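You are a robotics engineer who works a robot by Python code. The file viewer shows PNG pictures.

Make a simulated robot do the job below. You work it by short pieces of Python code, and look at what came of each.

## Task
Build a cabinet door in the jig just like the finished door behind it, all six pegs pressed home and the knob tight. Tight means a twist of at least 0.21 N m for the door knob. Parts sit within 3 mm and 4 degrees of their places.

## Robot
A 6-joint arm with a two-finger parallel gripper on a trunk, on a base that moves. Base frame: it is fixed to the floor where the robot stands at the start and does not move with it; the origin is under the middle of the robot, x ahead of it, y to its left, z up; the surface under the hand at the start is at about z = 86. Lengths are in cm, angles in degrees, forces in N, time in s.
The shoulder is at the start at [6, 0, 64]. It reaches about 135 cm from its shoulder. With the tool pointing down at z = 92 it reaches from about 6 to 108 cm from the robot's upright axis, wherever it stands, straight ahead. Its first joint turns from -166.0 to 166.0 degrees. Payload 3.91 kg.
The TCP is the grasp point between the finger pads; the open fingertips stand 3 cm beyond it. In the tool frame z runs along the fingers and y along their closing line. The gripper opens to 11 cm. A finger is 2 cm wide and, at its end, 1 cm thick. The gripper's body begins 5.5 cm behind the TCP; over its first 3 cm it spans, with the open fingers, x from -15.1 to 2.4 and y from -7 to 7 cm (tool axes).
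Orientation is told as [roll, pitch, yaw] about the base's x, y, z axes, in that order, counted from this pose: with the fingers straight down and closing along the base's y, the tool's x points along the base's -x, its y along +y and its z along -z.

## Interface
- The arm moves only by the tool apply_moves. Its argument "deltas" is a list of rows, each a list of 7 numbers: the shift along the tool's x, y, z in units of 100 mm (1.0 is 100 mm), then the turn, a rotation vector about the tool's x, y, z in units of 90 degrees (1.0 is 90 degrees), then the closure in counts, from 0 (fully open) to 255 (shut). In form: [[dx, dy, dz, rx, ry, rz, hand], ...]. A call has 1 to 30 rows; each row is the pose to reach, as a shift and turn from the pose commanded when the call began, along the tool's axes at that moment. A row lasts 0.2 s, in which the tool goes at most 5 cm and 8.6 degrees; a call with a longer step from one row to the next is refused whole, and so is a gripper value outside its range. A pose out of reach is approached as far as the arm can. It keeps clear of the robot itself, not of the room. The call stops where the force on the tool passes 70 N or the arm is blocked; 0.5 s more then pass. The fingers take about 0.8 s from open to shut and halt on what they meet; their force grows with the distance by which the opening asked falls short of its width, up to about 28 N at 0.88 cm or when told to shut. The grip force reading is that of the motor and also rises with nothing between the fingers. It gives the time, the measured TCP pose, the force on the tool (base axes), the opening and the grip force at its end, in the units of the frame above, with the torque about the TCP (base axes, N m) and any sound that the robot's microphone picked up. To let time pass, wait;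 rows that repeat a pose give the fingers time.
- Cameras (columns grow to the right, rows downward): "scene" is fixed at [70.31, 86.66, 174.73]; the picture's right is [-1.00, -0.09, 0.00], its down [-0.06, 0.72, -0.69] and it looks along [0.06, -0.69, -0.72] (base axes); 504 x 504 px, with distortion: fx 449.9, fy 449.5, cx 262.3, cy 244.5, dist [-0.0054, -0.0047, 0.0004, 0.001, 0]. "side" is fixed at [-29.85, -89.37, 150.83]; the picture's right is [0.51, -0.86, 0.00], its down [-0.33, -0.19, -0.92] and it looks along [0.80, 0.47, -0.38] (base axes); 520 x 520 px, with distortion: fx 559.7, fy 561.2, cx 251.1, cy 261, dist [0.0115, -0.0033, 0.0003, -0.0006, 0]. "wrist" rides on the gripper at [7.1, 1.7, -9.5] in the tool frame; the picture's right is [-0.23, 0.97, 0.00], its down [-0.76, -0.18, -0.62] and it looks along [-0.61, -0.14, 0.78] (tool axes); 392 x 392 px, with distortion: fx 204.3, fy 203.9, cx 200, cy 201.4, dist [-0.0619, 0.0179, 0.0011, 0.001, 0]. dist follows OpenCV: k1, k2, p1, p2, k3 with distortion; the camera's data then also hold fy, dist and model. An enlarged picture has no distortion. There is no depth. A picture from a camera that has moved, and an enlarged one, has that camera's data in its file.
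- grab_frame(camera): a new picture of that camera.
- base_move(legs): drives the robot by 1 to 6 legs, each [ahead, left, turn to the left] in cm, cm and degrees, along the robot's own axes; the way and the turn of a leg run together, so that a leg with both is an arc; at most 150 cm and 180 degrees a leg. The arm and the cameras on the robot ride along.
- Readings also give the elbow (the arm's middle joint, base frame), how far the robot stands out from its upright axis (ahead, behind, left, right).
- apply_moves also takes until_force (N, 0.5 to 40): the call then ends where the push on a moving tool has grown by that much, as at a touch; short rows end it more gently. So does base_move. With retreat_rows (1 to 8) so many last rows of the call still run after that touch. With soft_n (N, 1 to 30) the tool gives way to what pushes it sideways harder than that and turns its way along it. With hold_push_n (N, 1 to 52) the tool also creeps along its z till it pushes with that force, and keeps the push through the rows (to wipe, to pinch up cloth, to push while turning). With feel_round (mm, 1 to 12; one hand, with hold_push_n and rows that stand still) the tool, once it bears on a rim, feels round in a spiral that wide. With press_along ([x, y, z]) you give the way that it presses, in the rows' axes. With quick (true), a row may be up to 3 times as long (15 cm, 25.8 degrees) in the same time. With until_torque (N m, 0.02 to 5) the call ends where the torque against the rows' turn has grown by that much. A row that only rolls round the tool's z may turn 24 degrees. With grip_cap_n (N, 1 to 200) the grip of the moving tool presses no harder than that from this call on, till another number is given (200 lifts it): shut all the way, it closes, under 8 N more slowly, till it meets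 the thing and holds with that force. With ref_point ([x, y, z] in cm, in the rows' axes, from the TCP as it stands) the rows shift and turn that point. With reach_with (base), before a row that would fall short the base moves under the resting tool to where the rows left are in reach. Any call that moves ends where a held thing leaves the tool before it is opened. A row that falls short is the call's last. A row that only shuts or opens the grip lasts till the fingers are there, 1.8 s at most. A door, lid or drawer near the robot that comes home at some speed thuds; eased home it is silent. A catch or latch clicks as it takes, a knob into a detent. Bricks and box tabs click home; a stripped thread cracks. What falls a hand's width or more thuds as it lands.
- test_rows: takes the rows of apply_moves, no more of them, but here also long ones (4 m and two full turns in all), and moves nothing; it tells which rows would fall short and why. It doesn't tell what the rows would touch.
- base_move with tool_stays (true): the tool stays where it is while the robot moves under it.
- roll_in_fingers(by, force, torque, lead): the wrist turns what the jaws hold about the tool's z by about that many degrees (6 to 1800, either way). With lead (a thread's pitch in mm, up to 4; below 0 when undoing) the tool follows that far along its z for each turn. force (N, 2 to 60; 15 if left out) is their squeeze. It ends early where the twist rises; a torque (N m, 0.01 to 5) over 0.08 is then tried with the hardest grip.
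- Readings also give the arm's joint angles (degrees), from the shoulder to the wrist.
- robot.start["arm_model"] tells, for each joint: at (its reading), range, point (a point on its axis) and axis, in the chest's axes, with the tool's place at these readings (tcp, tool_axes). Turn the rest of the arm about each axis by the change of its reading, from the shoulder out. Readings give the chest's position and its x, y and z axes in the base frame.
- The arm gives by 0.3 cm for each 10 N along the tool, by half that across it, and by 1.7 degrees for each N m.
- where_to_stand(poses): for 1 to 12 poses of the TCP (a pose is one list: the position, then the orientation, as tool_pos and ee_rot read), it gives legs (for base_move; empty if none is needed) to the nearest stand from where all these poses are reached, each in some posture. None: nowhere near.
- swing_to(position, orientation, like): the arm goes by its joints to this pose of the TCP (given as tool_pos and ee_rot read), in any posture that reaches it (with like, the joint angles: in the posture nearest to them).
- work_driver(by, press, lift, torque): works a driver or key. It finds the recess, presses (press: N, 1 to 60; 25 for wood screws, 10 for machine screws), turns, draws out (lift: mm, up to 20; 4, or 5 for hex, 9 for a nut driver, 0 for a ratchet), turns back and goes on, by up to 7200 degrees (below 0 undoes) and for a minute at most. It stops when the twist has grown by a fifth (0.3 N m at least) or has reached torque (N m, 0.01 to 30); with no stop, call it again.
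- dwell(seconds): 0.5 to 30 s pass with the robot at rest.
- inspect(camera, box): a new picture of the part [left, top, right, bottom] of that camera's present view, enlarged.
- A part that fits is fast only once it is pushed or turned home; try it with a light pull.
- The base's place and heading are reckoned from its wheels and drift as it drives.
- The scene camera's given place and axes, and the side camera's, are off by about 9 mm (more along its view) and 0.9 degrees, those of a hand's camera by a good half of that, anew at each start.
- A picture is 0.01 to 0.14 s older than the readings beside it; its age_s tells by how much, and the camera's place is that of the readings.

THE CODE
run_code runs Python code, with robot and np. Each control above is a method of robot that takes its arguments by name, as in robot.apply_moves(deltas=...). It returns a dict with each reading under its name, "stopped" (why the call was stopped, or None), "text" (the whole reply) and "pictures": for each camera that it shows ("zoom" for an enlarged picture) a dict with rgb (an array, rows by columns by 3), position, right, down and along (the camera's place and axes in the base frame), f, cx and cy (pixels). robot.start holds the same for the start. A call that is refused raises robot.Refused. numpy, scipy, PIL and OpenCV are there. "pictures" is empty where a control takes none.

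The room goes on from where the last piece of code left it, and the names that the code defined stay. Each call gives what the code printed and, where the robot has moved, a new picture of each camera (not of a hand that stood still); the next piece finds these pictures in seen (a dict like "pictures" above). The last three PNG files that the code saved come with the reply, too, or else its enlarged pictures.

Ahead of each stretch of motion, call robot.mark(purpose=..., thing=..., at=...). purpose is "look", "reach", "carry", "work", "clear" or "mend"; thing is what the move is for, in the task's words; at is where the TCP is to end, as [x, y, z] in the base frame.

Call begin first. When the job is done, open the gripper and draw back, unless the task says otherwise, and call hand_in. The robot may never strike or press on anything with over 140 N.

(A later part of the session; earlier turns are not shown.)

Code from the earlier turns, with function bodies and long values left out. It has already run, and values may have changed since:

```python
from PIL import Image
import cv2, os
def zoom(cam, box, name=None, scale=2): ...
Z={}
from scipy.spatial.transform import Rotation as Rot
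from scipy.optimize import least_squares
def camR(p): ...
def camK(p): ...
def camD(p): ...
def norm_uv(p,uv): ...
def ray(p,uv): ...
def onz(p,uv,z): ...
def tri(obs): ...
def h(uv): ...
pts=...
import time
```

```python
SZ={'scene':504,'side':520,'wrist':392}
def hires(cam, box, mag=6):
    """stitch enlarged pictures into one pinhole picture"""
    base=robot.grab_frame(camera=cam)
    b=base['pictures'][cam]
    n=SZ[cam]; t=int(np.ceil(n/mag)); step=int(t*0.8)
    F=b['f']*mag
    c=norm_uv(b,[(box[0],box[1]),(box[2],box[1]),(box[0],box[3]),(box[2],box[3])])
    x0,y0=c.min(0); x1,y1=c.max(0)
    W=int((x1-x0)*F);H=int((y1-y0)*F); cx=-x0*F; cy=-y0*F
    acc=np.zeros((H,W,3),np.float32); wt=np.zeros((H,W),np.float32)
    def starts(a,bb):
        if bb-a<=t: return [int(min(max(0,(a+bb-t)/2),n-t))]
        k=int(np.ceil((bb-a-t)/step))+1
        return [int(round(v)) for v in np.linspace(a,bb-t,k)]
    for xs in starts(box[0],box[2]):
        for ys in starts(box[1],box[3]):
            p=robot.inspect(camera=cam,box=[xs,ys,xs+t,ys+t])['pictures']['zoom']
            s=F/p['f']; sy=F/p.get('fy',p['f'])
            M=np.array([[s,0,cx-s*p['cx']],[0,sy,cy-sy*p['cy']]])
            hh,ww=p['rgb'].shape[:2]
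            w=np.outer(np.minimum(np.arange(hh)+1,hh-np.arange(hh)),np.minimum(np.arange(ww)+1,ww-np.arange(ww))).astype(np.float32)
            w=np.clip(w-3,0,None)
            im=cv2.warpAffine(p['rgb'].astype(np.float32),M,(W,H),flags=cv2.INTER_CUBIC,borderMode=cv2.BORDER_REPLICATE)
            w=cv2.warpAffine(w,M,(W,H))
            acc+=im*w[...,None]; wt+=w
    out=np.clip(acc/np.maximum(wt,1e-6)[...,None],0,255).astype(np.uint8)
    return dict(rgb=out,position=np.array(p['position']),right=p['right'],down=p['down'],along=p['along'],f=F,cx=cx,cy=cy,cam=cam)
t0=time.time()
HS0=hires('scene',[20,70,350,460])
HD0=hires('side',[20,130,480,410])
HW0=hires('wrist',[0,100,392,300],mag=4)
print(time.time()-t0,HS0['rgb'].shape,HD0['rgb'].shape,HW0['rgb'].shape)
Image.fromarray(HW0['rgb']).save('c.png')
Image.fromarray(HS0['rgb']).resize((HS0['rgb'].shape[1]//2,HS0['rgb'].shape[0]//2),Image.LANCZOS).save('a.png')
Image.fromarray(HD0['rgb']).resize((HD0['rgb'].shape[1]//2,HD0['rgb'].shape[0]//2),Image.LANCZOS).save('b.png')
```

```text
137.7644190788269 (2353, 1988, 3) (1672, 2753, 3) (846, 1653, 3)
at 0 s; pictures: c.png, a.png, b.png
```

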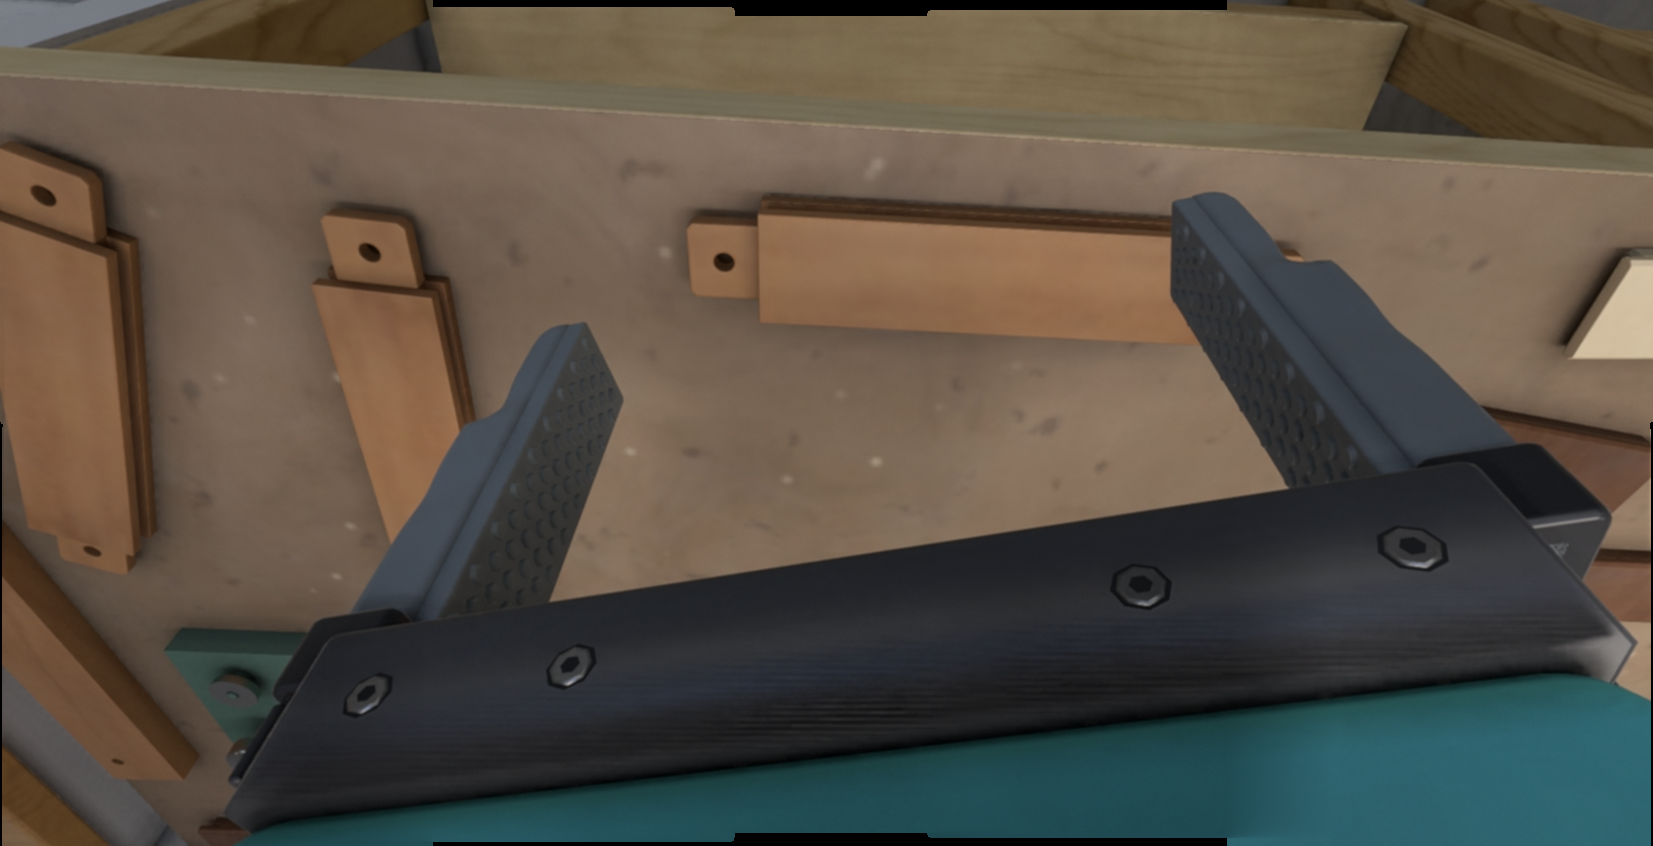

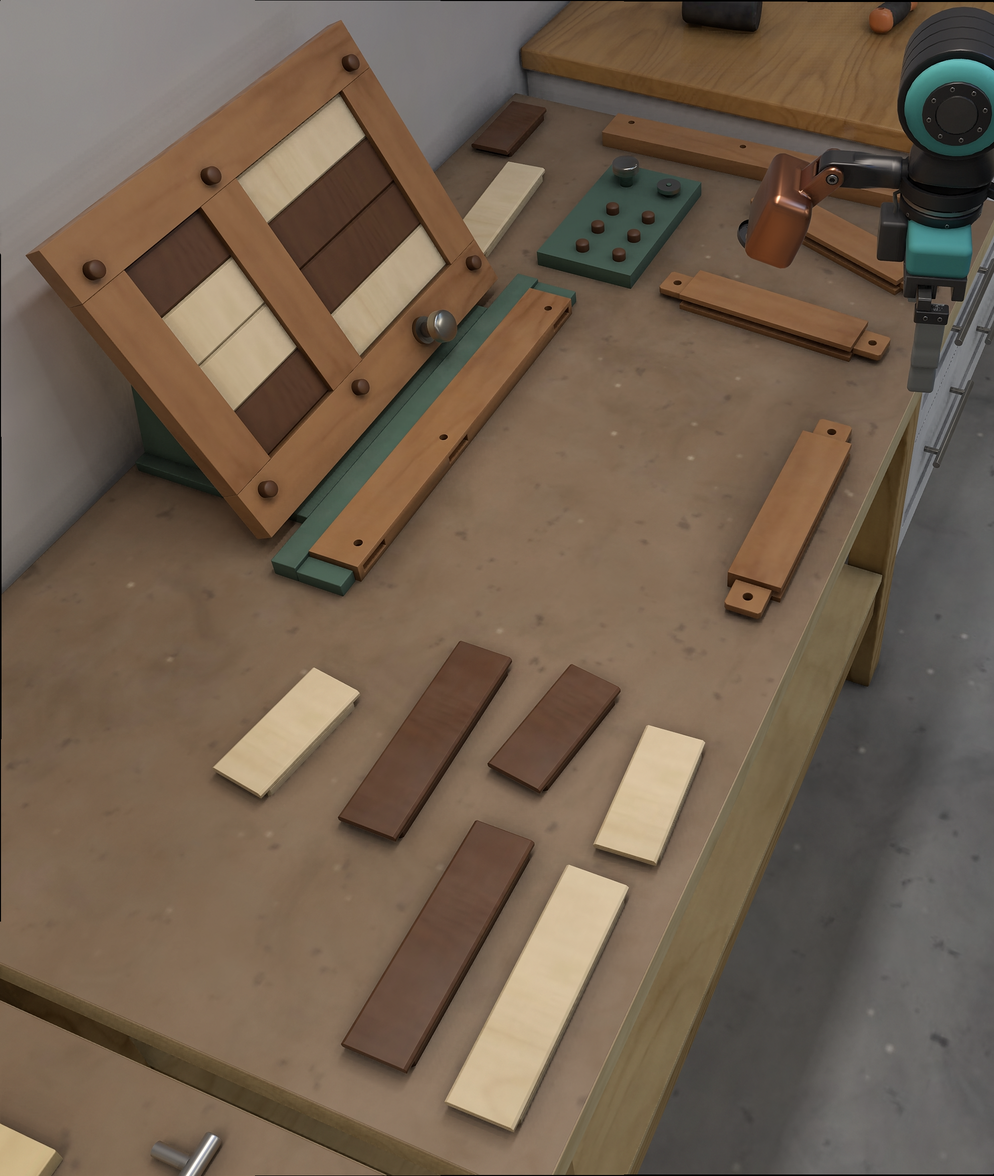

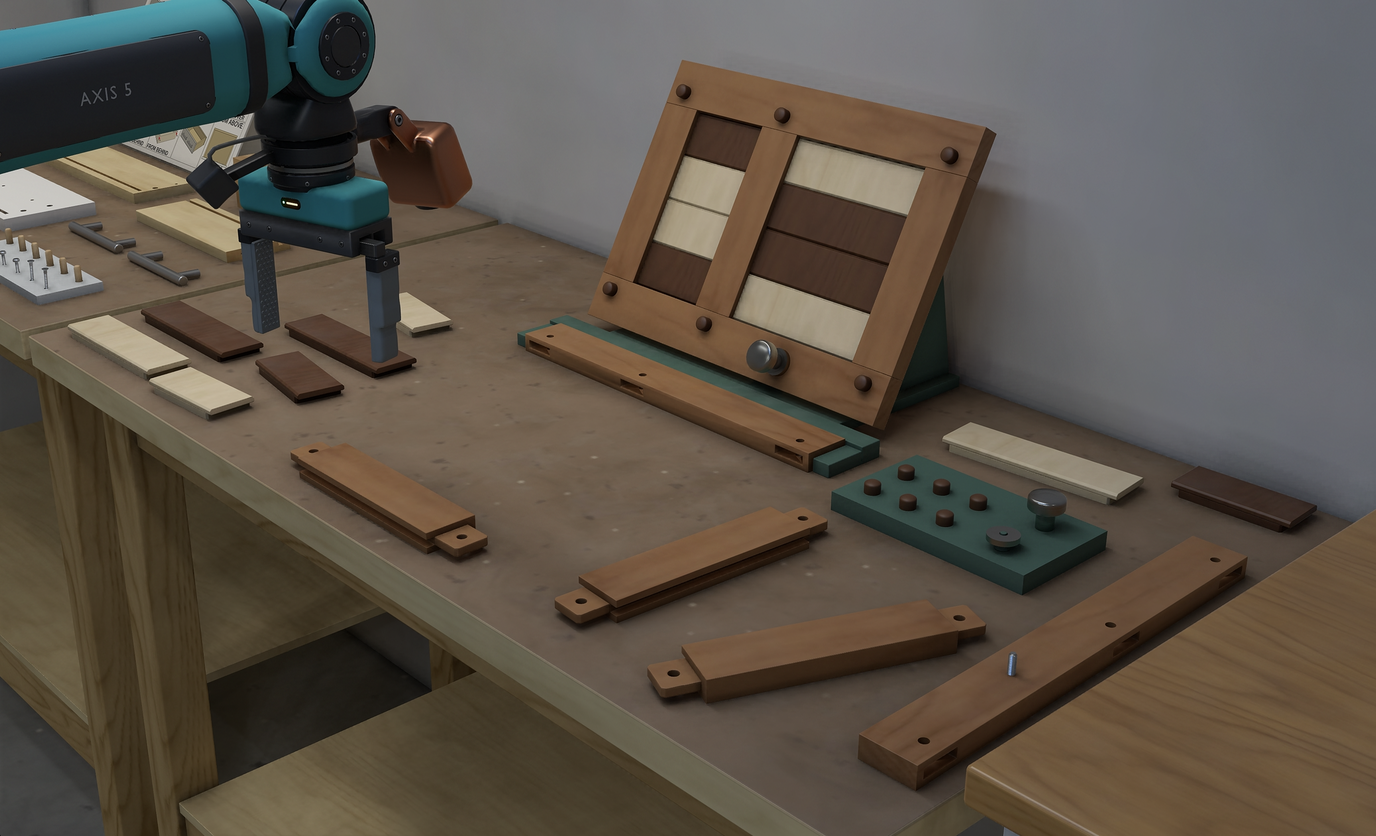

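```python
R0=np.diag([-1.,1,-1])
def rpy2R(rpy): return Rot.from_euler('xyz',rpy,degrees=True).as_matrix()@R0
def R2rpy(R): return Rot.from_matrix(R@R0.T).as_euler('xyz',degrees=True)
def blob(p,uv,r,dark=True,it=3,frac=0.5):
    g=cv2.cvtColor(p['rgb'],cv2.COLOR_RGB2GRAY).astype(np.float32)
    g=cv2.GaussianBlur(g,(0,0),0.8)
    u,v=uv
    for _ in range(it):
        x0,y0=int(round(u-r)),int(round(v-r)); 
        x0=max(x0,0);y0=max(y0,0)
        w=g[y0:y0+2*r+1,x0:x0+2*r+1]
        yy,xx=np.mgrid[y0:y0+w.shape[0],x0:x0+w.shape[1]]
        m=(xx-u)**2+(yy-v)**2<=r*r
        bg=np.median(w[m&((xx-u)**2+(yy-v)**2>=(0.8*r)**2)])
        d=(bg-w) if dark else (w-bg)
        pk=np.percentile(d[m],97)
        ww=np.clip((d/pk-0.25)/0.3,0,1)*m if dark else np.clip(d/pk-0.3,0,None)*m
        u=(ww*xx).sum()/ww.sum(); v=(ww*yy).sum()/ww.sum()
    return (float(u),float(v))
def d2(uv): return (uv[0]*2+0.5,uv[1]*2+0.5)
sc={'holeR':(548,308),'holeM':(443,437),'holeL':(358,543),'r1a':(831,432),'r1b':(748,597),'r2a':(678,283),'r2b':(872,343),'s2far':(630,122),'s2mid':(742,146)}
sd={'holeR':(799,440),'holeM':(642,375),'holeL':(550,336),'r1a':(461,537),'r1b':(313,451),'r2a':(803,518),'r2b':(581,601),'r3a':(959,618),'r3b':(673,673),'s2far':(1215,560),'s2mid':(1111,625),'s2near':(923,741)}
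wr={'r1a':(724,262),'r2b':(370,252),'r3b':(43,195),'r3a':(92,551),'s2far':(118,761)}
OBS=[]  # (name, picture, uv, sigma_px)
HW0['tool']=(np.array(robot.start['tool_pos']),rpy2R(robot.start['ee_rot']))
HS0['tool']=HD0['tool']=HW0['tool']
for k,uv in sc.items(): OBS.append((k,HS0,blob(HS0,d2(uv),14),0.7))
for k,uv in sd.items(): OBS.append((k,HD0,blob(HD0,d2(uv),17),0.7))
for k,uv in wr.items(): OBS.append((k,HW0,blob(HW0,uv,20 if k in('r1a','r2b','r3b') else 12),1))
def sheet(obs,name,r=30,s=3,cols=8):
    ims=[]
    for o in obs:
        k,p,uv=o[:3]
        M=np.array([[s,0,s*(r-uv[0])],[0,s,s*(r-uv[1])]],float)
        c=cv2.warpAffine(p['rgb'],M,(2*r*s,2*r*s),flags=cv2.INTER_CUBIC)
        cv2.drawMarker(c,(r*s,r*s),(0,255,0),cv2.MARKER_CROSS,10,1)
        cv2.putText(c,k,(2,12),0,0.45,(255,255,0),1); ims.append(c)
    while len(ims)%cols: ims.append(np.zeros_like(ims[0]))
    Image.fromarray(np.vstack([np.hstack(ims[i:i+cols]) for i in range(0,len(ims),cols)])).save(name)
sheet(OBS,'a.png',r=24,cols=7)
def crop(p,box,name,s=2,gain=1.0):
    x0,y0,x1,y1=box
    M=np.array([[s,0,-s*x0],[0,s,-s*y0]],float)
    c=cv2.warpAffine(p['rgb'],M,(int((x1-x0)*s),int((y1-y0)*s)),flags=cv2.INTER_CUBIC)
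    Image.fromarray(np.clip(c*gain,0,255).astype(np.uint8)).save(name)
crop(HS0,(1400,350,1988,850),'b.png',2,1.4)
crop(HD0,(440,380,860,760),'c.png',2.5,1.4)
```

```text
at 0 s; pictures: a.png, b.png, c.png
```

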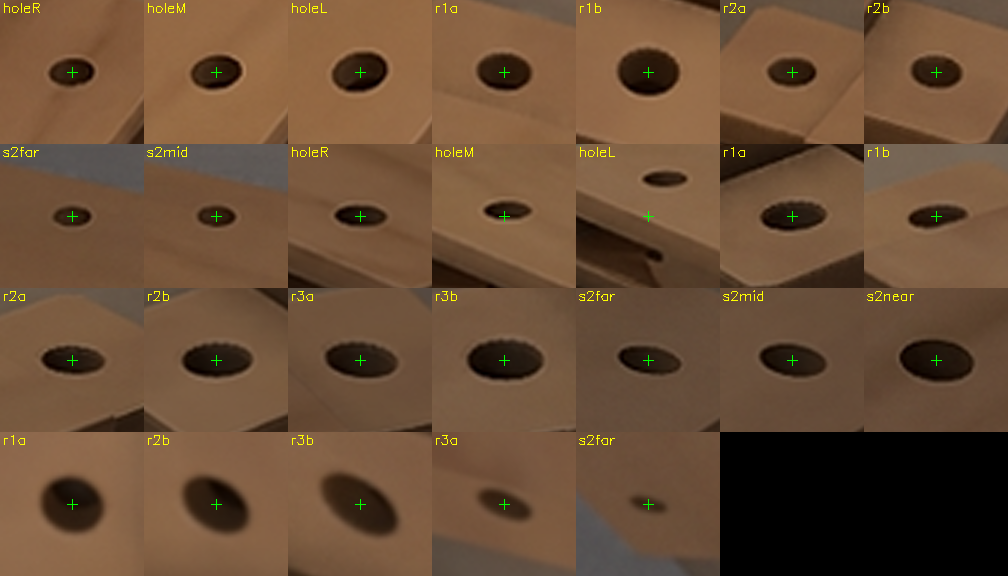

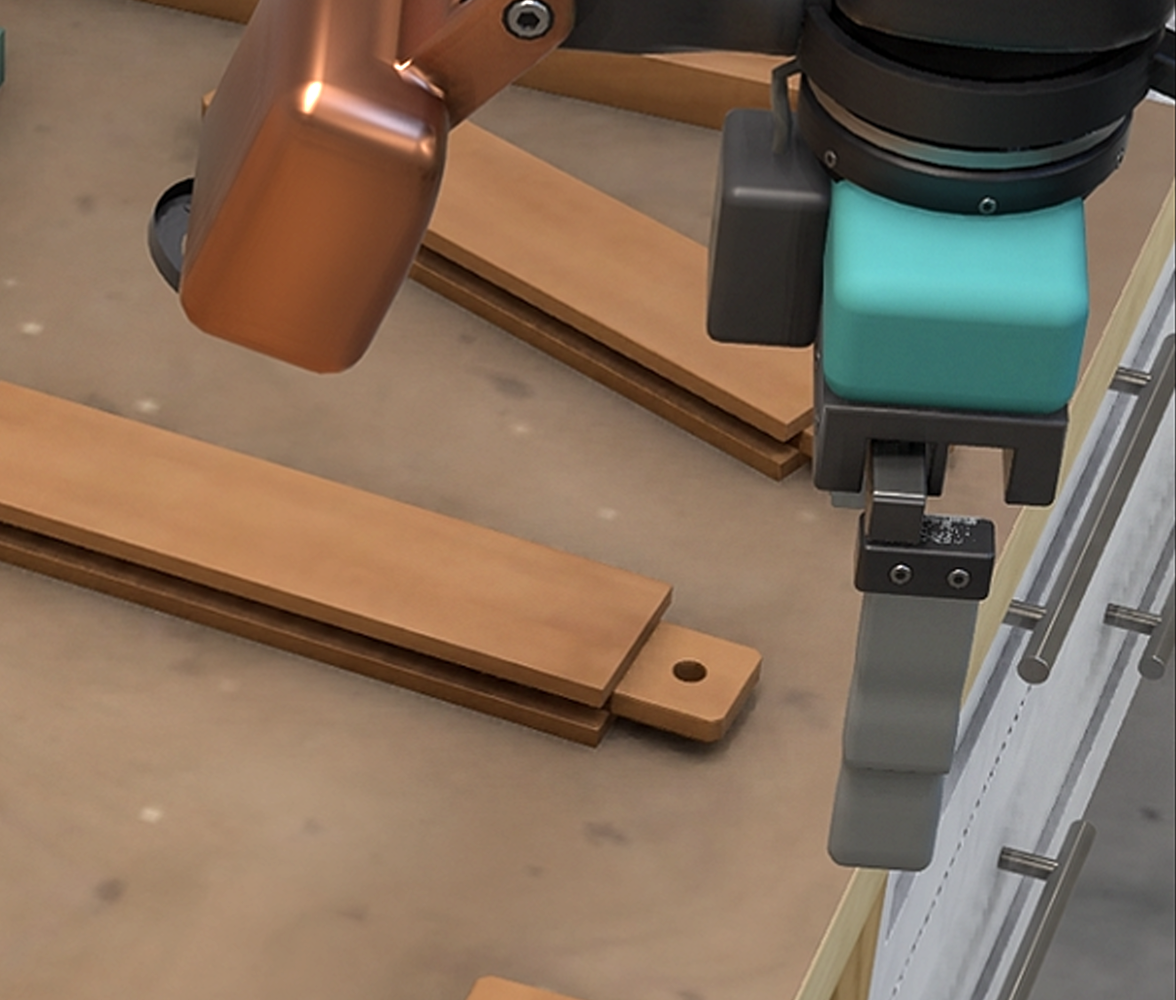

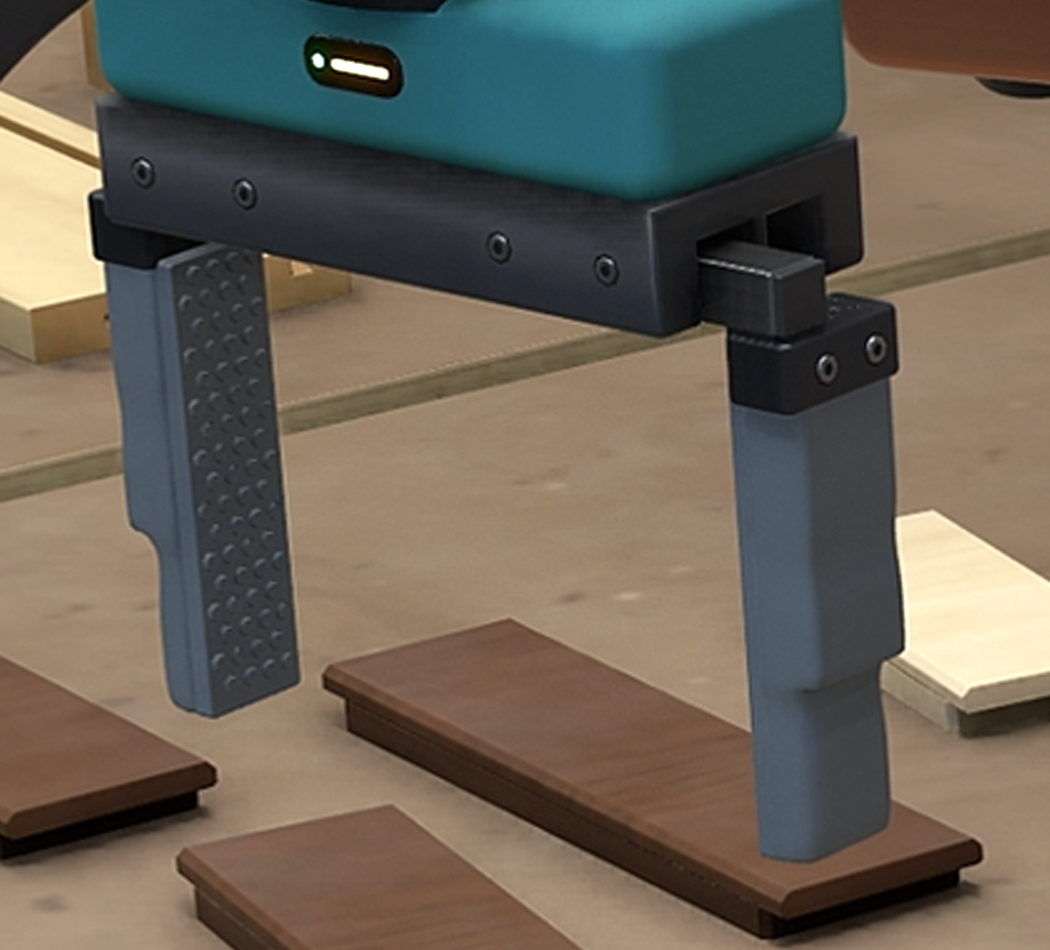

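```python
def setobs(k,p,uv,s=None):
    for i,o in enumerate(OBS):
        if o[0]==k and o[1] is p: OBS[i]=(k,p,uv,o[3] if s is None else s); return
    OBS.append((k,p,uv,1 if s is None else s))
setobs('holeL',HD0,blob(HD0,d2((550,336)),10)); setobs('holeM',HD0,blob(HD0,d2((642,375)),10))
OBS=[o for o in OBS if not(o[0]=='r1b' and o[1] is HD0)]
HW0['w']=HS0['w']=HD0['w']=10.98
for p in (HW0,HS0,HD0): p['ep']=0
cD=lambda u,v:(440+u/2.5,380+v/2.5); cS=lambda u,v:(1400+u/2,350+v/2)
for k,uv in {'T_b2p':(142,172),'T_b1p':(245,193),'T_b1m':(498,246),'T_b2m':(605,269),'T_fpm':(826,368),'T_fmm':(876,349)}.items(): setobs(k,HD0,cD(*uv),0.7)
for k,uv in {'T_tpp':(214,716),'T_tmp':(300,681)}.items(): setobs(k,HD0,cD(*uv),1.5)
for k,uv in {'T_fmp':(900,574),'T_fpp':(959,578)}.items(): setobs(k,HS0,cS(*uv),0.7)
for k,uv in {'T_b2m':(367,694),'T_b1m':(571,665),'T_b1p':(1141,584),'T_b2p':(1412,547)}.items(): setobs(k,HW0,uv,2)
for k,uv in {'T_tpm':(585,322),'T_tmm':(623,400),'T_tpp':(1172,203),'T_tmp':(1172,296)}.items(): setobs(k,HW0,uv,3)
# nominal wrist mount in the tool frame
_p,_R=HW0['tool']
WM_t=_R.T@(np.array(HW0['position'])-_p); WM_R=_R.T@camR(HW0)
print(WM_t,WM_R.T)
PAR={'scene':np.zeros(6),'side':np.zeros(6),'wrist':np.zeros(6),'G':np.array([2.2,2.7,4.9,-6.3,0.5,1.6,-4.9,0.98,3.0])}
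def toolpt(k,G,w):
    sg={'p':1,'m':-1}
    if k[2]=='b': return np.array([G[0],sg[k[4]]*G[int(k[3])],G[3]])
    if k[2]=='f': return np.array([sg[k[3]]*G[4],sg[k[4]]*(w/2+G[5]),G[6]])
    if k[2]=='t': return np.array([sg[k[3]]*G[7],sg[k[4]]*w/2,G[8]])
def toolpose(p,par):
    t,R=p['tool']
    e=par.get('ep%d'%p.get('ep',-1))
    if e is not None:
        Q=Rot.from_rotvec([0,0,np.radians(e[2])]).as_matrix(); t=Q@(t-[70,0,0])+[70+e[0],e[1],0]; R=Q@R
    d=par.get('dp%s'%p.get('id'))
    if d is not None:
        t=t+d[:3]; R=Rot.from_rotvec(np.radians(d[3:])).as_matrix()@R
    return t,R
def campose(p,par=None):
    par=PAR if par is None else par
    c=par[p['cam']]; dR=Rot.from_rotvec(np.radians(c[3:])).as_matrix()
    if p['cam']=='wrist':
        t,R=toolpose(p,par)
        return t+R@(WM_t+c[:3]), R@WM_R@dR
    if '_R' not in p: p['_R']=camR(p)
    return np.array(p['position'])+p['_R']@c[:3], p['_R']@dR
def proj(p,X,par=None,pose=None):
    o,R=campose(p,par) if pose is None else pose
    Y=(np.asarray(X,float)-o)@R
    if p.get('dist') is not None:
        return cv2.projectPoints(Y.reshape(-1,1,3),np.zeros(3),np.zeros(3),camK(p),camD(p))[0].reshape(Y.shape[:-1]+(2,))
    return np.stack([p['f']*Y[...,0]/Y[...,2]+p['cx'],p.get('fy',p['f'])*Y[...,1]/Y[...,2]+p['cy']],-1)
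def ray(p,uv):
    n=norm_uv(p,uv)[0]; o,R=campose(p)
    d=R@np.array([n[0],n[1],1.]); return o,d/np.linalg.norm(d)
PTS={}
LEVEL={'stile':['holeR','holeM','holeL','s2far','s2mid','s2near'],'tenon':['r1a','r1b','r2a','r2b','r3a','r3b']}
EXTRA=[]
def BA(verbose=True):
    names=sorted({o[0] for o in OBS if not o[0].startswith('T_')})
    for k in names:
        if k not in PTS:
            ob=[(o[1],o[2]) for o in OBS if o[0]==k]
            PTS[k]=tri(ob)[0] if len(ob)>1 else onz(ob[0][0],ob[0][1],86.5)
    keys=list(PAR); x0=np.concatenate([PAR[k] for k in keys]+[PTS[k] for k in names])
    pics={id(o[1]):o[1] for o in OBS}
    grp={i:[o for o in OBS if id(o[1])==i] for i in pics}
    def unpack(x):
        par={};i=0
        for k in keys: n=len(PAR[k]); par[k]=x[i:i+n]; i+=n
        return par,dict(zip(names,x[i:].reshape(-1,3)))
    def res(x,show=False):
        par,P=unpack(x); r=[]
        for i,p in pics.items():
            t,R=toolpose(p,par) if 'tool' in p else (None,None)
            X=np.array([t+R@toolpt(o[0],par['G'],p['w']) if o[0].startswith('T_') else P[o[0]] for o in grp[i]])
            e=proj(p,X,par)-np.array([o[2] for o in grp[i]])
            if show: print(p['cam'],p.get('id',''),' '.join('%s(%.1f,%.1f)'%(o[0],*ee) for o,ee in zip(grp[i],e) if np.hypot(*ee)>show*o[3]),'rms %.2f'%np.sqrt((e**2).mean()))
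            r.append((e/np.array([o[3] for o in grp[i]])[:,None]).ravel())
        r.append(par['scene']/[.6,.6,1.2,.6,.6,.6]); r.append(par['side']/[.6,.6,1.2,.6,.6,.6]); r.append(par['wrist']/[.35,.35,.5,.35,.35,.35])
        r.append([(par['G'][7]-0.98)/0.04,(par['G'][8]-3.0)/0.05])
        for k in keys:
            if k.startswith('dp'): r.append(par[k]/[.02,.02,.02,.06,.06,.06])
            if k.startswith('ep'): r.append(par[k]/[2,2,2])
        for g,l in LEVEL.items():
            z=np.array([P[k][2] for k in l if k in P]); 
            if len(z): r.append((z-z.mean())/0.02)
        for f in EXTRA: r.append(np.atleast_1d(f(par,P)))
        return np.concatenate(r)
    s=least_squares(res,x0,loss='soft_l1',f_scale=2.0,x_scale='jac',max_nfev=60)
    par,P=unpack(s.x); PAR.update(par); PTS.update(P)
    if verbose:
        res(s.x,show=1.5)
        sdv=np.sqrt(np.diag(np.linalg.pinv(s.jac.T@s.jac))); spar,sP=unpack(sdv)
        for k in keys: print(k,np.round(par[k],3),'+-',np.round(spar[k],3))
        for g,l in LEVEL.items(): print(g,np.mean([P[k][2] for k in l if k in P]))
        return sP
sP=BA()
for k in PTS: print(k,PTS[k],sP[k])
```

```text
[ 7.2   1.72 -9.37] [[-0.23  0.97 -0.  ]
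 [-0.76 -0.18 -0.62]
 [-0.61 -0.14  0.78]]
scene   rms 0.06
side   rms 0.18
wrist   rms 0.71
scene [ 0.79 -0.3  -0.05  0.13  0.8  -0.98] +- [0.25 0.18 0.62 0.08 0.13 0.12]
side [-0.17 -0.1   1.02  0.07 -0.1  -0.57] +- [0.37 0.16 0.7  0.08 0.16 0.07]
wrist [ 0.55 -0.38 -1.28  0.08 -0.16 -0.43] +- [0.05 0.03 0.08 0.13 0.15 0.1 ]
G [ 2.29  2.48  4.53 -6.24  0.56  1.56 -4.69  0.96  3.01] +- [0.05 0.02 0.03 0.07 0.01 0.08 0.07 0.02 0.05]
stile 88.08912465313283
tenon 87.46698955978941
holeL [107.32   8.88  88.09] [0.3  0.15 0.15]
holeM [103.16  -5.34  88.09] [0.27 0.14 0.15]
holeR [ 97.02 -26.2   88.09] [0.24 0.19 0.15]
r1a [ 66.6  -10.94  87.47] [0.08 0.07 0.14]
r1b [72.96 10.85 87.47] [0.1  0.12 0.14]
r2a [ 84.16 -33.11  87.47] [0.18 0.2  0.14]
r2b [ 62.9  -25.15  87.47] [0.09 0.14 0.14]
r3a [ 75.53 -50.62  87.47] [0.16 0.28 0.14]
r3b [ 57.82 -36.42  87.47] [0.11 0.19 0.14]
s2far [ 93.66 -64.82  88.09] [0.26 0.37 0.15]
s2mid [ 79.39 -60.88  88.09] [0.2  0.34 0.15]
s2near [ 58.45 -55.08  88.09] [0.15 0.29 0.15]
at 0 s; pictures: none, as the robot has not moved
```

```python
def Rz(a): return Rot.from_rotvec([0,0,np.radians(a)]).as_matrix()
def setJ():
    global JO,JY,JR
    d=PTS['holeL']-PTS['holeR']; JY=np.degrees(np.arctan2(d[1],d[0]))-90
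    JO=np.array([*PTS['holeR'][:2],0]); JR=Rz(JY)
setJ(); print(JO,JY)
def J2B(X): return np.asarray(X,float)@JR.T+JO
def B2J(X): return (np.asarray(X,float)-JO)@JR
def ortho(p,xr,yr,z,s=20,name=None,grid=1,gain=1.3,O=None,R=None,lab=True):
    """top view: picture up = +X', picture left = +Y'"""
    O=JO if O is None else O; R=JR if R is None else R
    W=int((yr[1]-yr[0])*s);H=int((xr[1]-xr[0])*s)
    yy,xx=np.meshgrid(yr[1]-np.arange(W)/s,xr[1]-np.arange(H)/s)
    X=np.stack([xx,yy,np.full_like(xx,z)],-1)@R.T+O
    uv=proj(p,X).astype(np.float32)
    im=cv2.remap(p['rgb'],uv[...,0],uv[...,1],cv2.INTER_CUBIC)
    im=np.clip(im*gain,0,255).astype(np.uint8)
    if grid:
        for x in np.arange(np.ceil(xr[0]/grid)*grid,xr[1],grid):
            v=int(round((xr[1]-x)*s)); cv2.line(im,(0,v),(8,v),(0,255,0),1); cv2.putText(im,'%g'%round(x,2),(10,v+4),0,0.4,(0,255,0),1)
            for y in np.arange(np.ceil(yr[0]/grid)*grid,yr[1],grid):
                u=int(round((yr[1]-y)*s)); cv2.circle(im,(u,v),1,(0,255,0),-1)
        for y in np.arange(np.ceil(yr[0]/grid)*grid,yr[1],grid):
            u=int(round((yr[1]-y)*s)); cv2.putText(im,'%g'%round(y,2),(u-8,12),0,0.4,(0,255,0),1)
    if name: Image.fromarray(im).save(name)
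    return im
ortho(HS0,(-42,28),(-50,90),87.3,s=11,name='a.png',grid=5)
ortho(HD0,(-42,28),(-50,90),87.3,s=11,name='b.png',grid=5)
for k in PTS: print(k,B2J(PTS[k]))
print(B2J([0,0,0]))
```

```text
[ 97.02 -26.2    0.  ] -16.369149880386104
holeL [-0.   36.57 88.09]
holeM [ 0.01 21.75 88.09]
holeR [ 0.    0.   88.09]
r1a [-33.49   6.07  87.47]
r1b [-33.53  28.78  87.47]
r2a [-10.39 -10.25  87.47]
r2b [-33.03  -8.61  87.47]
r3a [-13.74 -29.48  87.47]
r3b [-34.73 -20.85  87.47]
s2far [  7.66 -37.99  88.09]
s2mid [ -7.14 -38.24  88.09]
s2near [-28.86 -38.58  88.09]
[-100.47   -2.2     0.  ]
at 0 s; pictures: a.png, b.png
```

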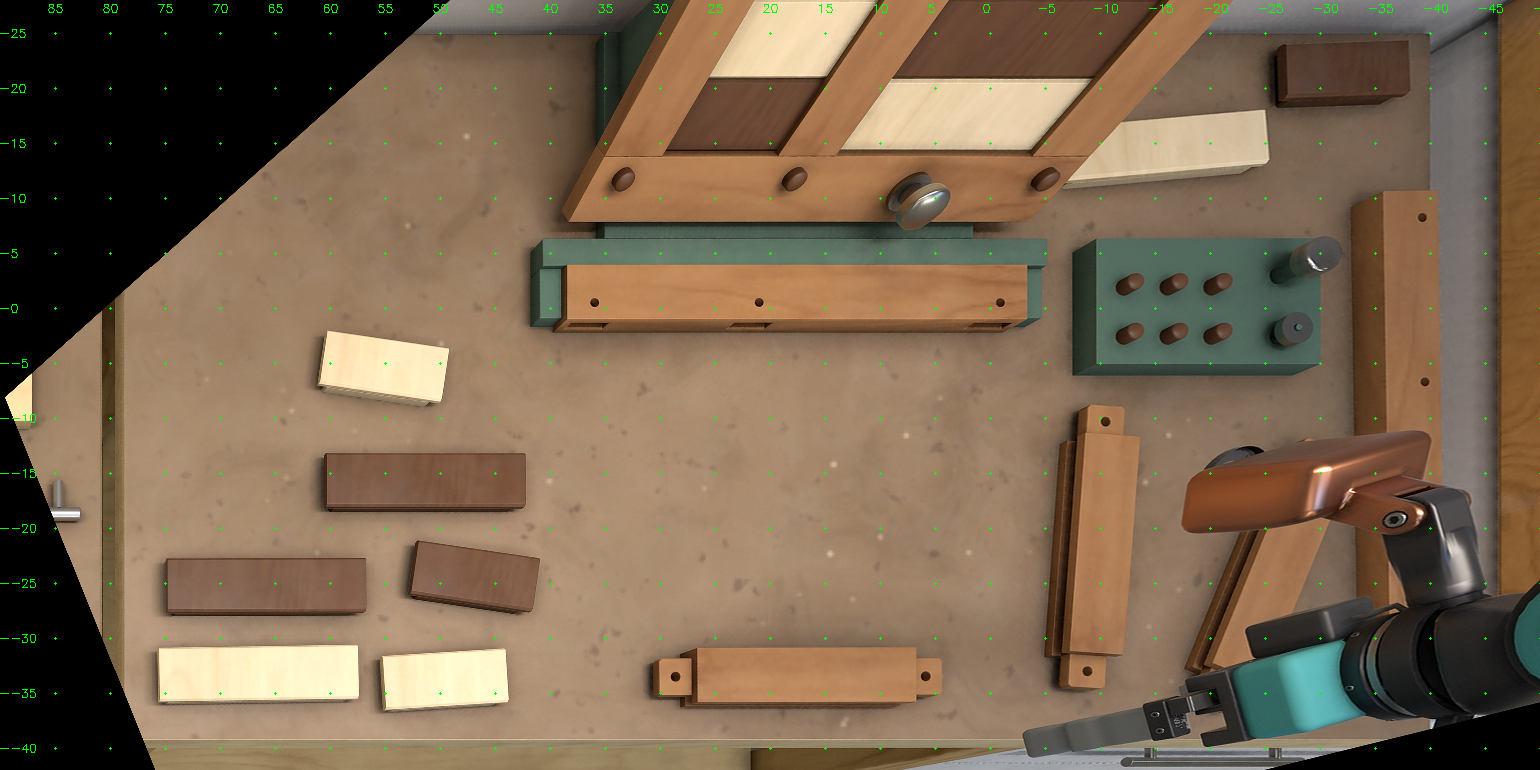

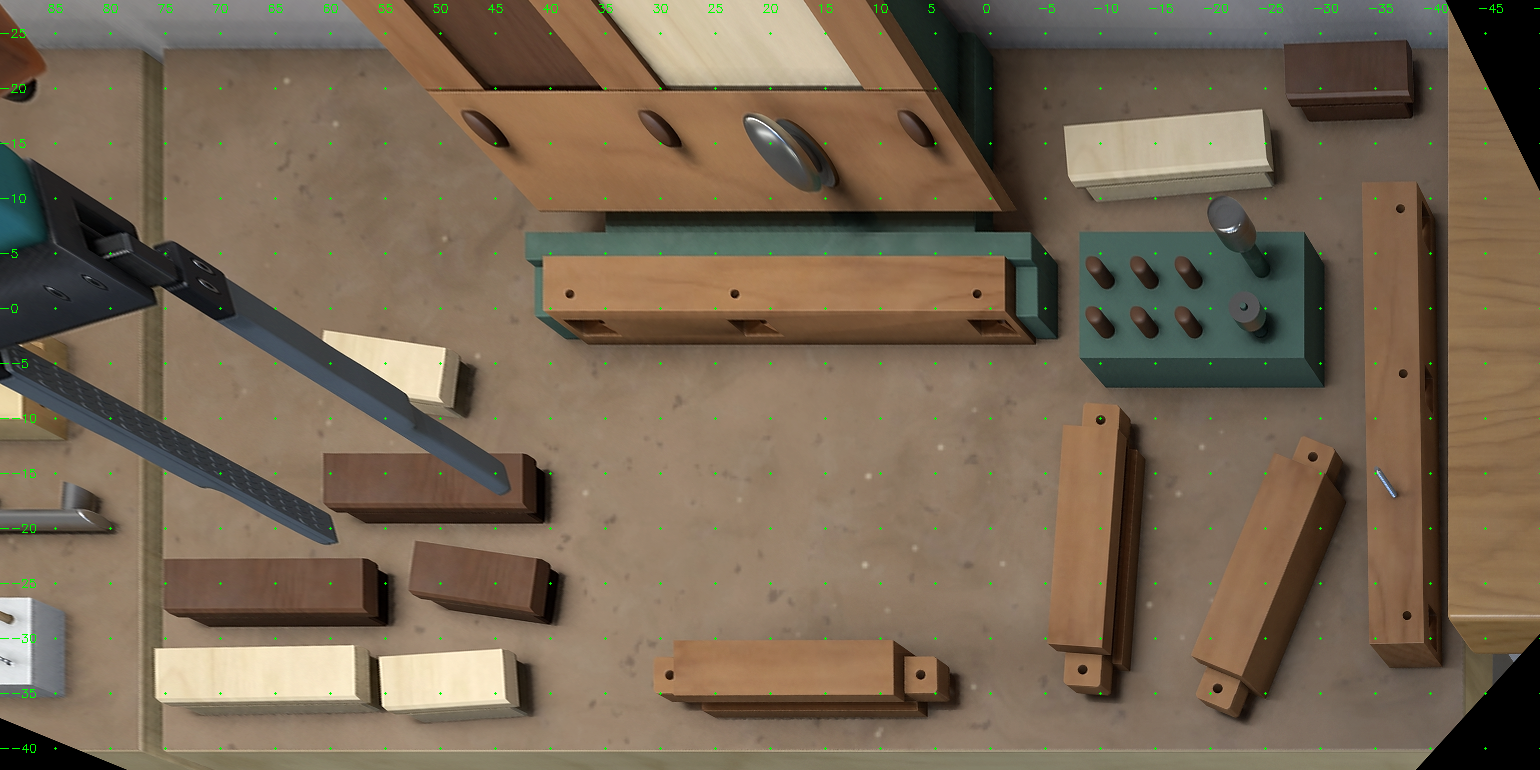

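```python
def T2(sc_,sd_,name=''):
    X,e=tri([(HS0,d2(sc_)),(HD0,d2(sd_))]); print(name,B2J(X),np.round(e,2)); return B2J(X)
T2((339,21),(984,126),'model top right front')
T2((27,254),(682,60),'model top left front')
T2((238,509),(589,315),'model bottom left front?')
T2((495,274),(873,426),'model bottom right front')
T2((441,325),(762,357),'model knob')
T2((267,489),(609,289),'peg BL');T2((360,387),(703,324),'peg BM');T2((473,263),(862,383),'peg BR')
T2((93,269),(683,91),'peg TL');T2((210,175),(781,115),'peg TM');T2((350,62),(949,155),'peg TR')
T2((537,253),(918,454),'block far left');T2((630,274),(832,490),'block near left');T2((701,181),(1024,575),'block near right')
T2((669,186),(1003,534),'rosette pin');T2((625,162),(1047,495),'knob top')
for a,b in [((582,242),(906,468)),((597,224),(941,483)),((612,206),(978,498)),((619,252),(872,483)),((633,233),(907,498)),((648,215),(945,514))]: T2(a,b,'peg')
print('front edge',B2J(onz(HS0,d2((920,392)),85.9)),B2J(onz(HS0,d2((558,1174)),85.9)),B2J(onz(HD0,d2((812,835)),85.9)))
print('bench right end',B2J(onz(HS0,d2((516,94)),85.9)),B2J(onz(HD0,d2((965,795)),85.9)))
for z in (88,90,92,94,96):
    print(z,'table edge',B2J(onz(HS0,d2((520,49)),z)),B2J(onz(HS0,d2((890,135)),z)),B2J(onz(HD0,d2((966,768)),z)),B2J(onz(HD0,d2((1375,511)),z)))
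Z['k']=zoom('scene',[330,60,504,234],'a.png'); Z['l']=zoom('scene',[330,230,504,404],'b.png')
Z['m']=zoom('side',[330,300,430,400],'c.png')
print({k:v for k,v in robot.start.items() if k not in('pictures','arm_model','text')})
```

```text
model top right front [ 21.15  -2.17 114.33] [0.04 0.04]
model top left front [ 21.7   39.62 114.16] [0.04 0.04]
model bottom left front? [ 9.04 39.12 89.02] [1.78 1.78]
model bottom right front [ 7.43 -2.53 88.36] [0.24 0.24]
model knob [ 5.94 10.82 91.65] [0.08 0.08]
peg BL [ 8.37 36.62 91.46] [0.06 0.06]
peg BM [ 8.37 21.77 91.45] [0.04 0.04]
peg BR [ 8.38  0.07 91.45] [0.01 0.01]
peg TL [ 19.08  36.61 111.58] [0.02 0.02]
peg TM [ 19.05  21.82 111.56] [0.04 0.04]
peg TR [ 19.09   0.02 111.56] [0.02 0.02]
block far left [ 5.94 -8.93 87.79] [0.15 0.15]
block near left [-5.4  -8.96 87.99] [0.01 0.01]
block near right [ -5.4  -29.2   87.93] [0.03 0.03]
rosette pin [ -3.   -25.17  89.06] [0.06 0.06]
knob top [  2.56 -25.25  90.78] [0.02 0.02]
peg [  1.47 -11.35  88.76] [0. 0.]
peg [  1.5  -15.25  88.69] [0.01 0.01]
peg [  1.5  -19.22  88.69] [0. 0.]
peg [ -3.01 -11.34  88.71] [0.02 0.02]
peg [ -2.95 -15.22  88.7 ] [0.01 0.01]
peg [ -2.95 -19.26  88.66] [0.04 0.04]
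front edge [-39.47  -4.81  85.9 ] [-39.21  76.47  85.9 ] [-39.28 -38.52  85.9 ]
bench right end [ 26.02 -41.92  85.9 ] [-29.04 -42.31  85.9 ]
88 table edge [ 29.17 -49.46  88.  ] [-22.95 -48.18  88.  ] [-29.15 -42.29  88.  ] [ 25.59 -42.35  88.  ]
90 table edge [ 27.16 -46.02  90.  ] [-23.76 -44.77  90.  ] [-31.52 -44.    90.  ] [ 21.47 -44.05  90.  ]
92 table edge [ 25.15 -42.57  92.  ] [-24.57 -41.35  92.  ] [-33.89 -45.7   92.  ] [ 17.34 -45.75  92.  ]
94 table edge [ 23.15 -39.13  94.  ] [-25.38 -37.94  94.  ] [-36.27 -47.4   94.  ] [ 13.22 -47.45  94.  ]
96 table edge [ 21.14 -35.69  96.  ] [-26.19 -34.53  96.  ] [-38.64 -49.1   96.  ] [  9.09 -49.15  96.  ]
{'stopped': None, 'clock': 0.0, 'tool_pos': [60.33, -3.58, 107.9], 'ee_rot': [0.0, 0.0, 0.0], 'contact_force': [-0.4, 1.0, -1.0], 'moment': [-0.01, 0.0, 0.01], 'width': 10.98, 'grip_force': 0.1, 'joint angles': [3.8, -5.0, 0.0, 94.5, 0.0, 90.4, -3.7], 'elbow': [5.24, 0.21, 123.41], 'robot x, y, heading': [-0.17, -0.31, -0.2], 'stands out': [75.7, 30.5, 30.5, 30.5], 'chest position': [6.19, 0.04, 63.91], 'chest axes': [[1.0, 0.0, -0.0026], [0.0, 1.0, 0.0001], [0.0026, -0.0001, 1.0]]}
at 0 s; pictures: a.png, b.png, c.png
```

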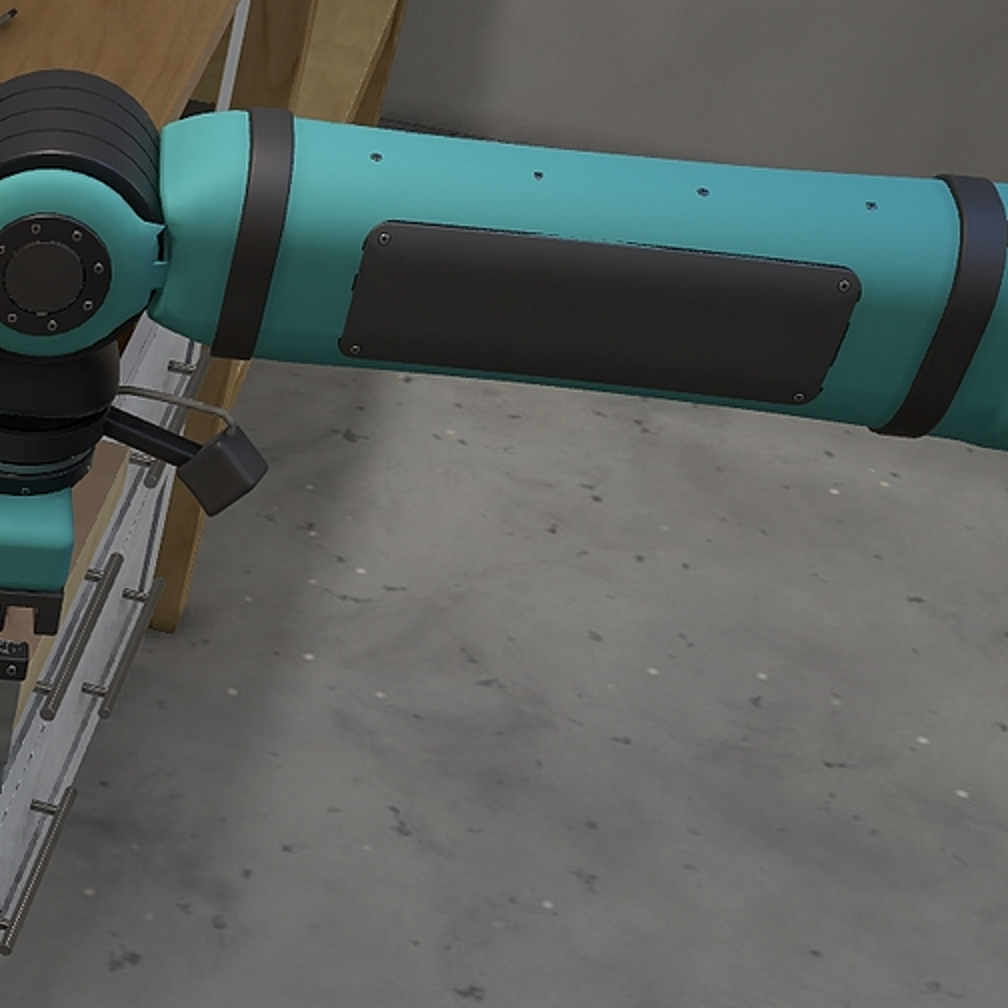

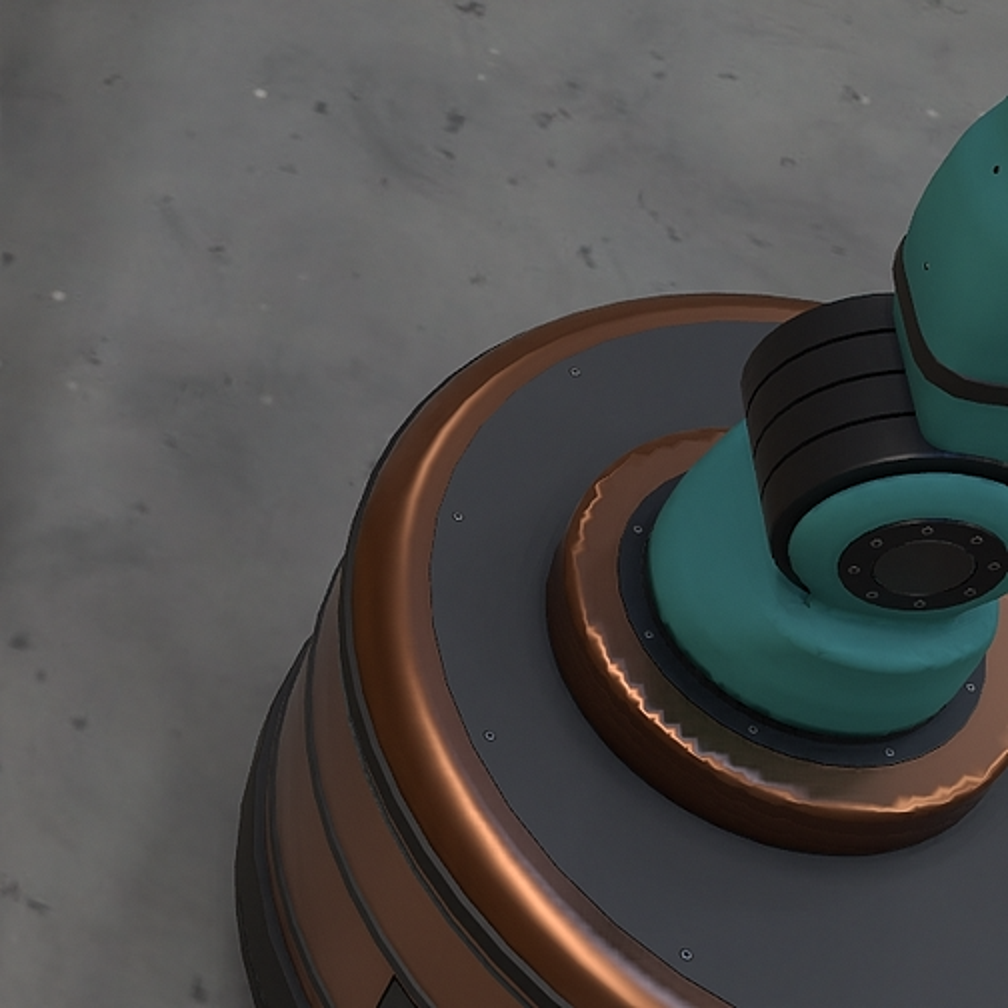

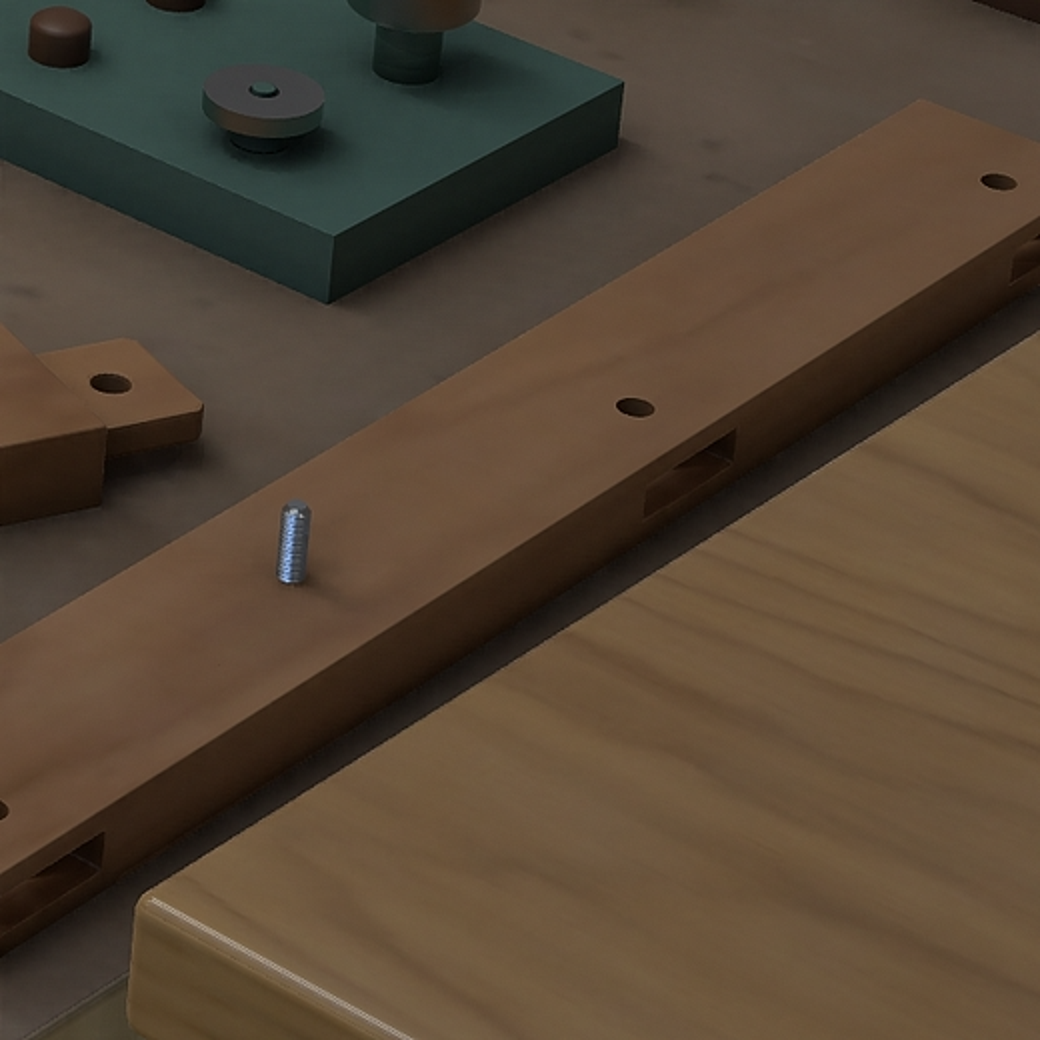

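```python
Z['n']=zoom('side',[100,310,190,400],None)
crop(Z['n'],(0,0,520,520),'a.png',2,2.5)
crop(HS0,(850,0,1350,400),'b.png',2.2,1.6)
crop(HD0,(2250,850,2753,1250),'c.png',2.2,2.0)
```

```text
at 0 s; pictures: a.png, b.png, c.png
```

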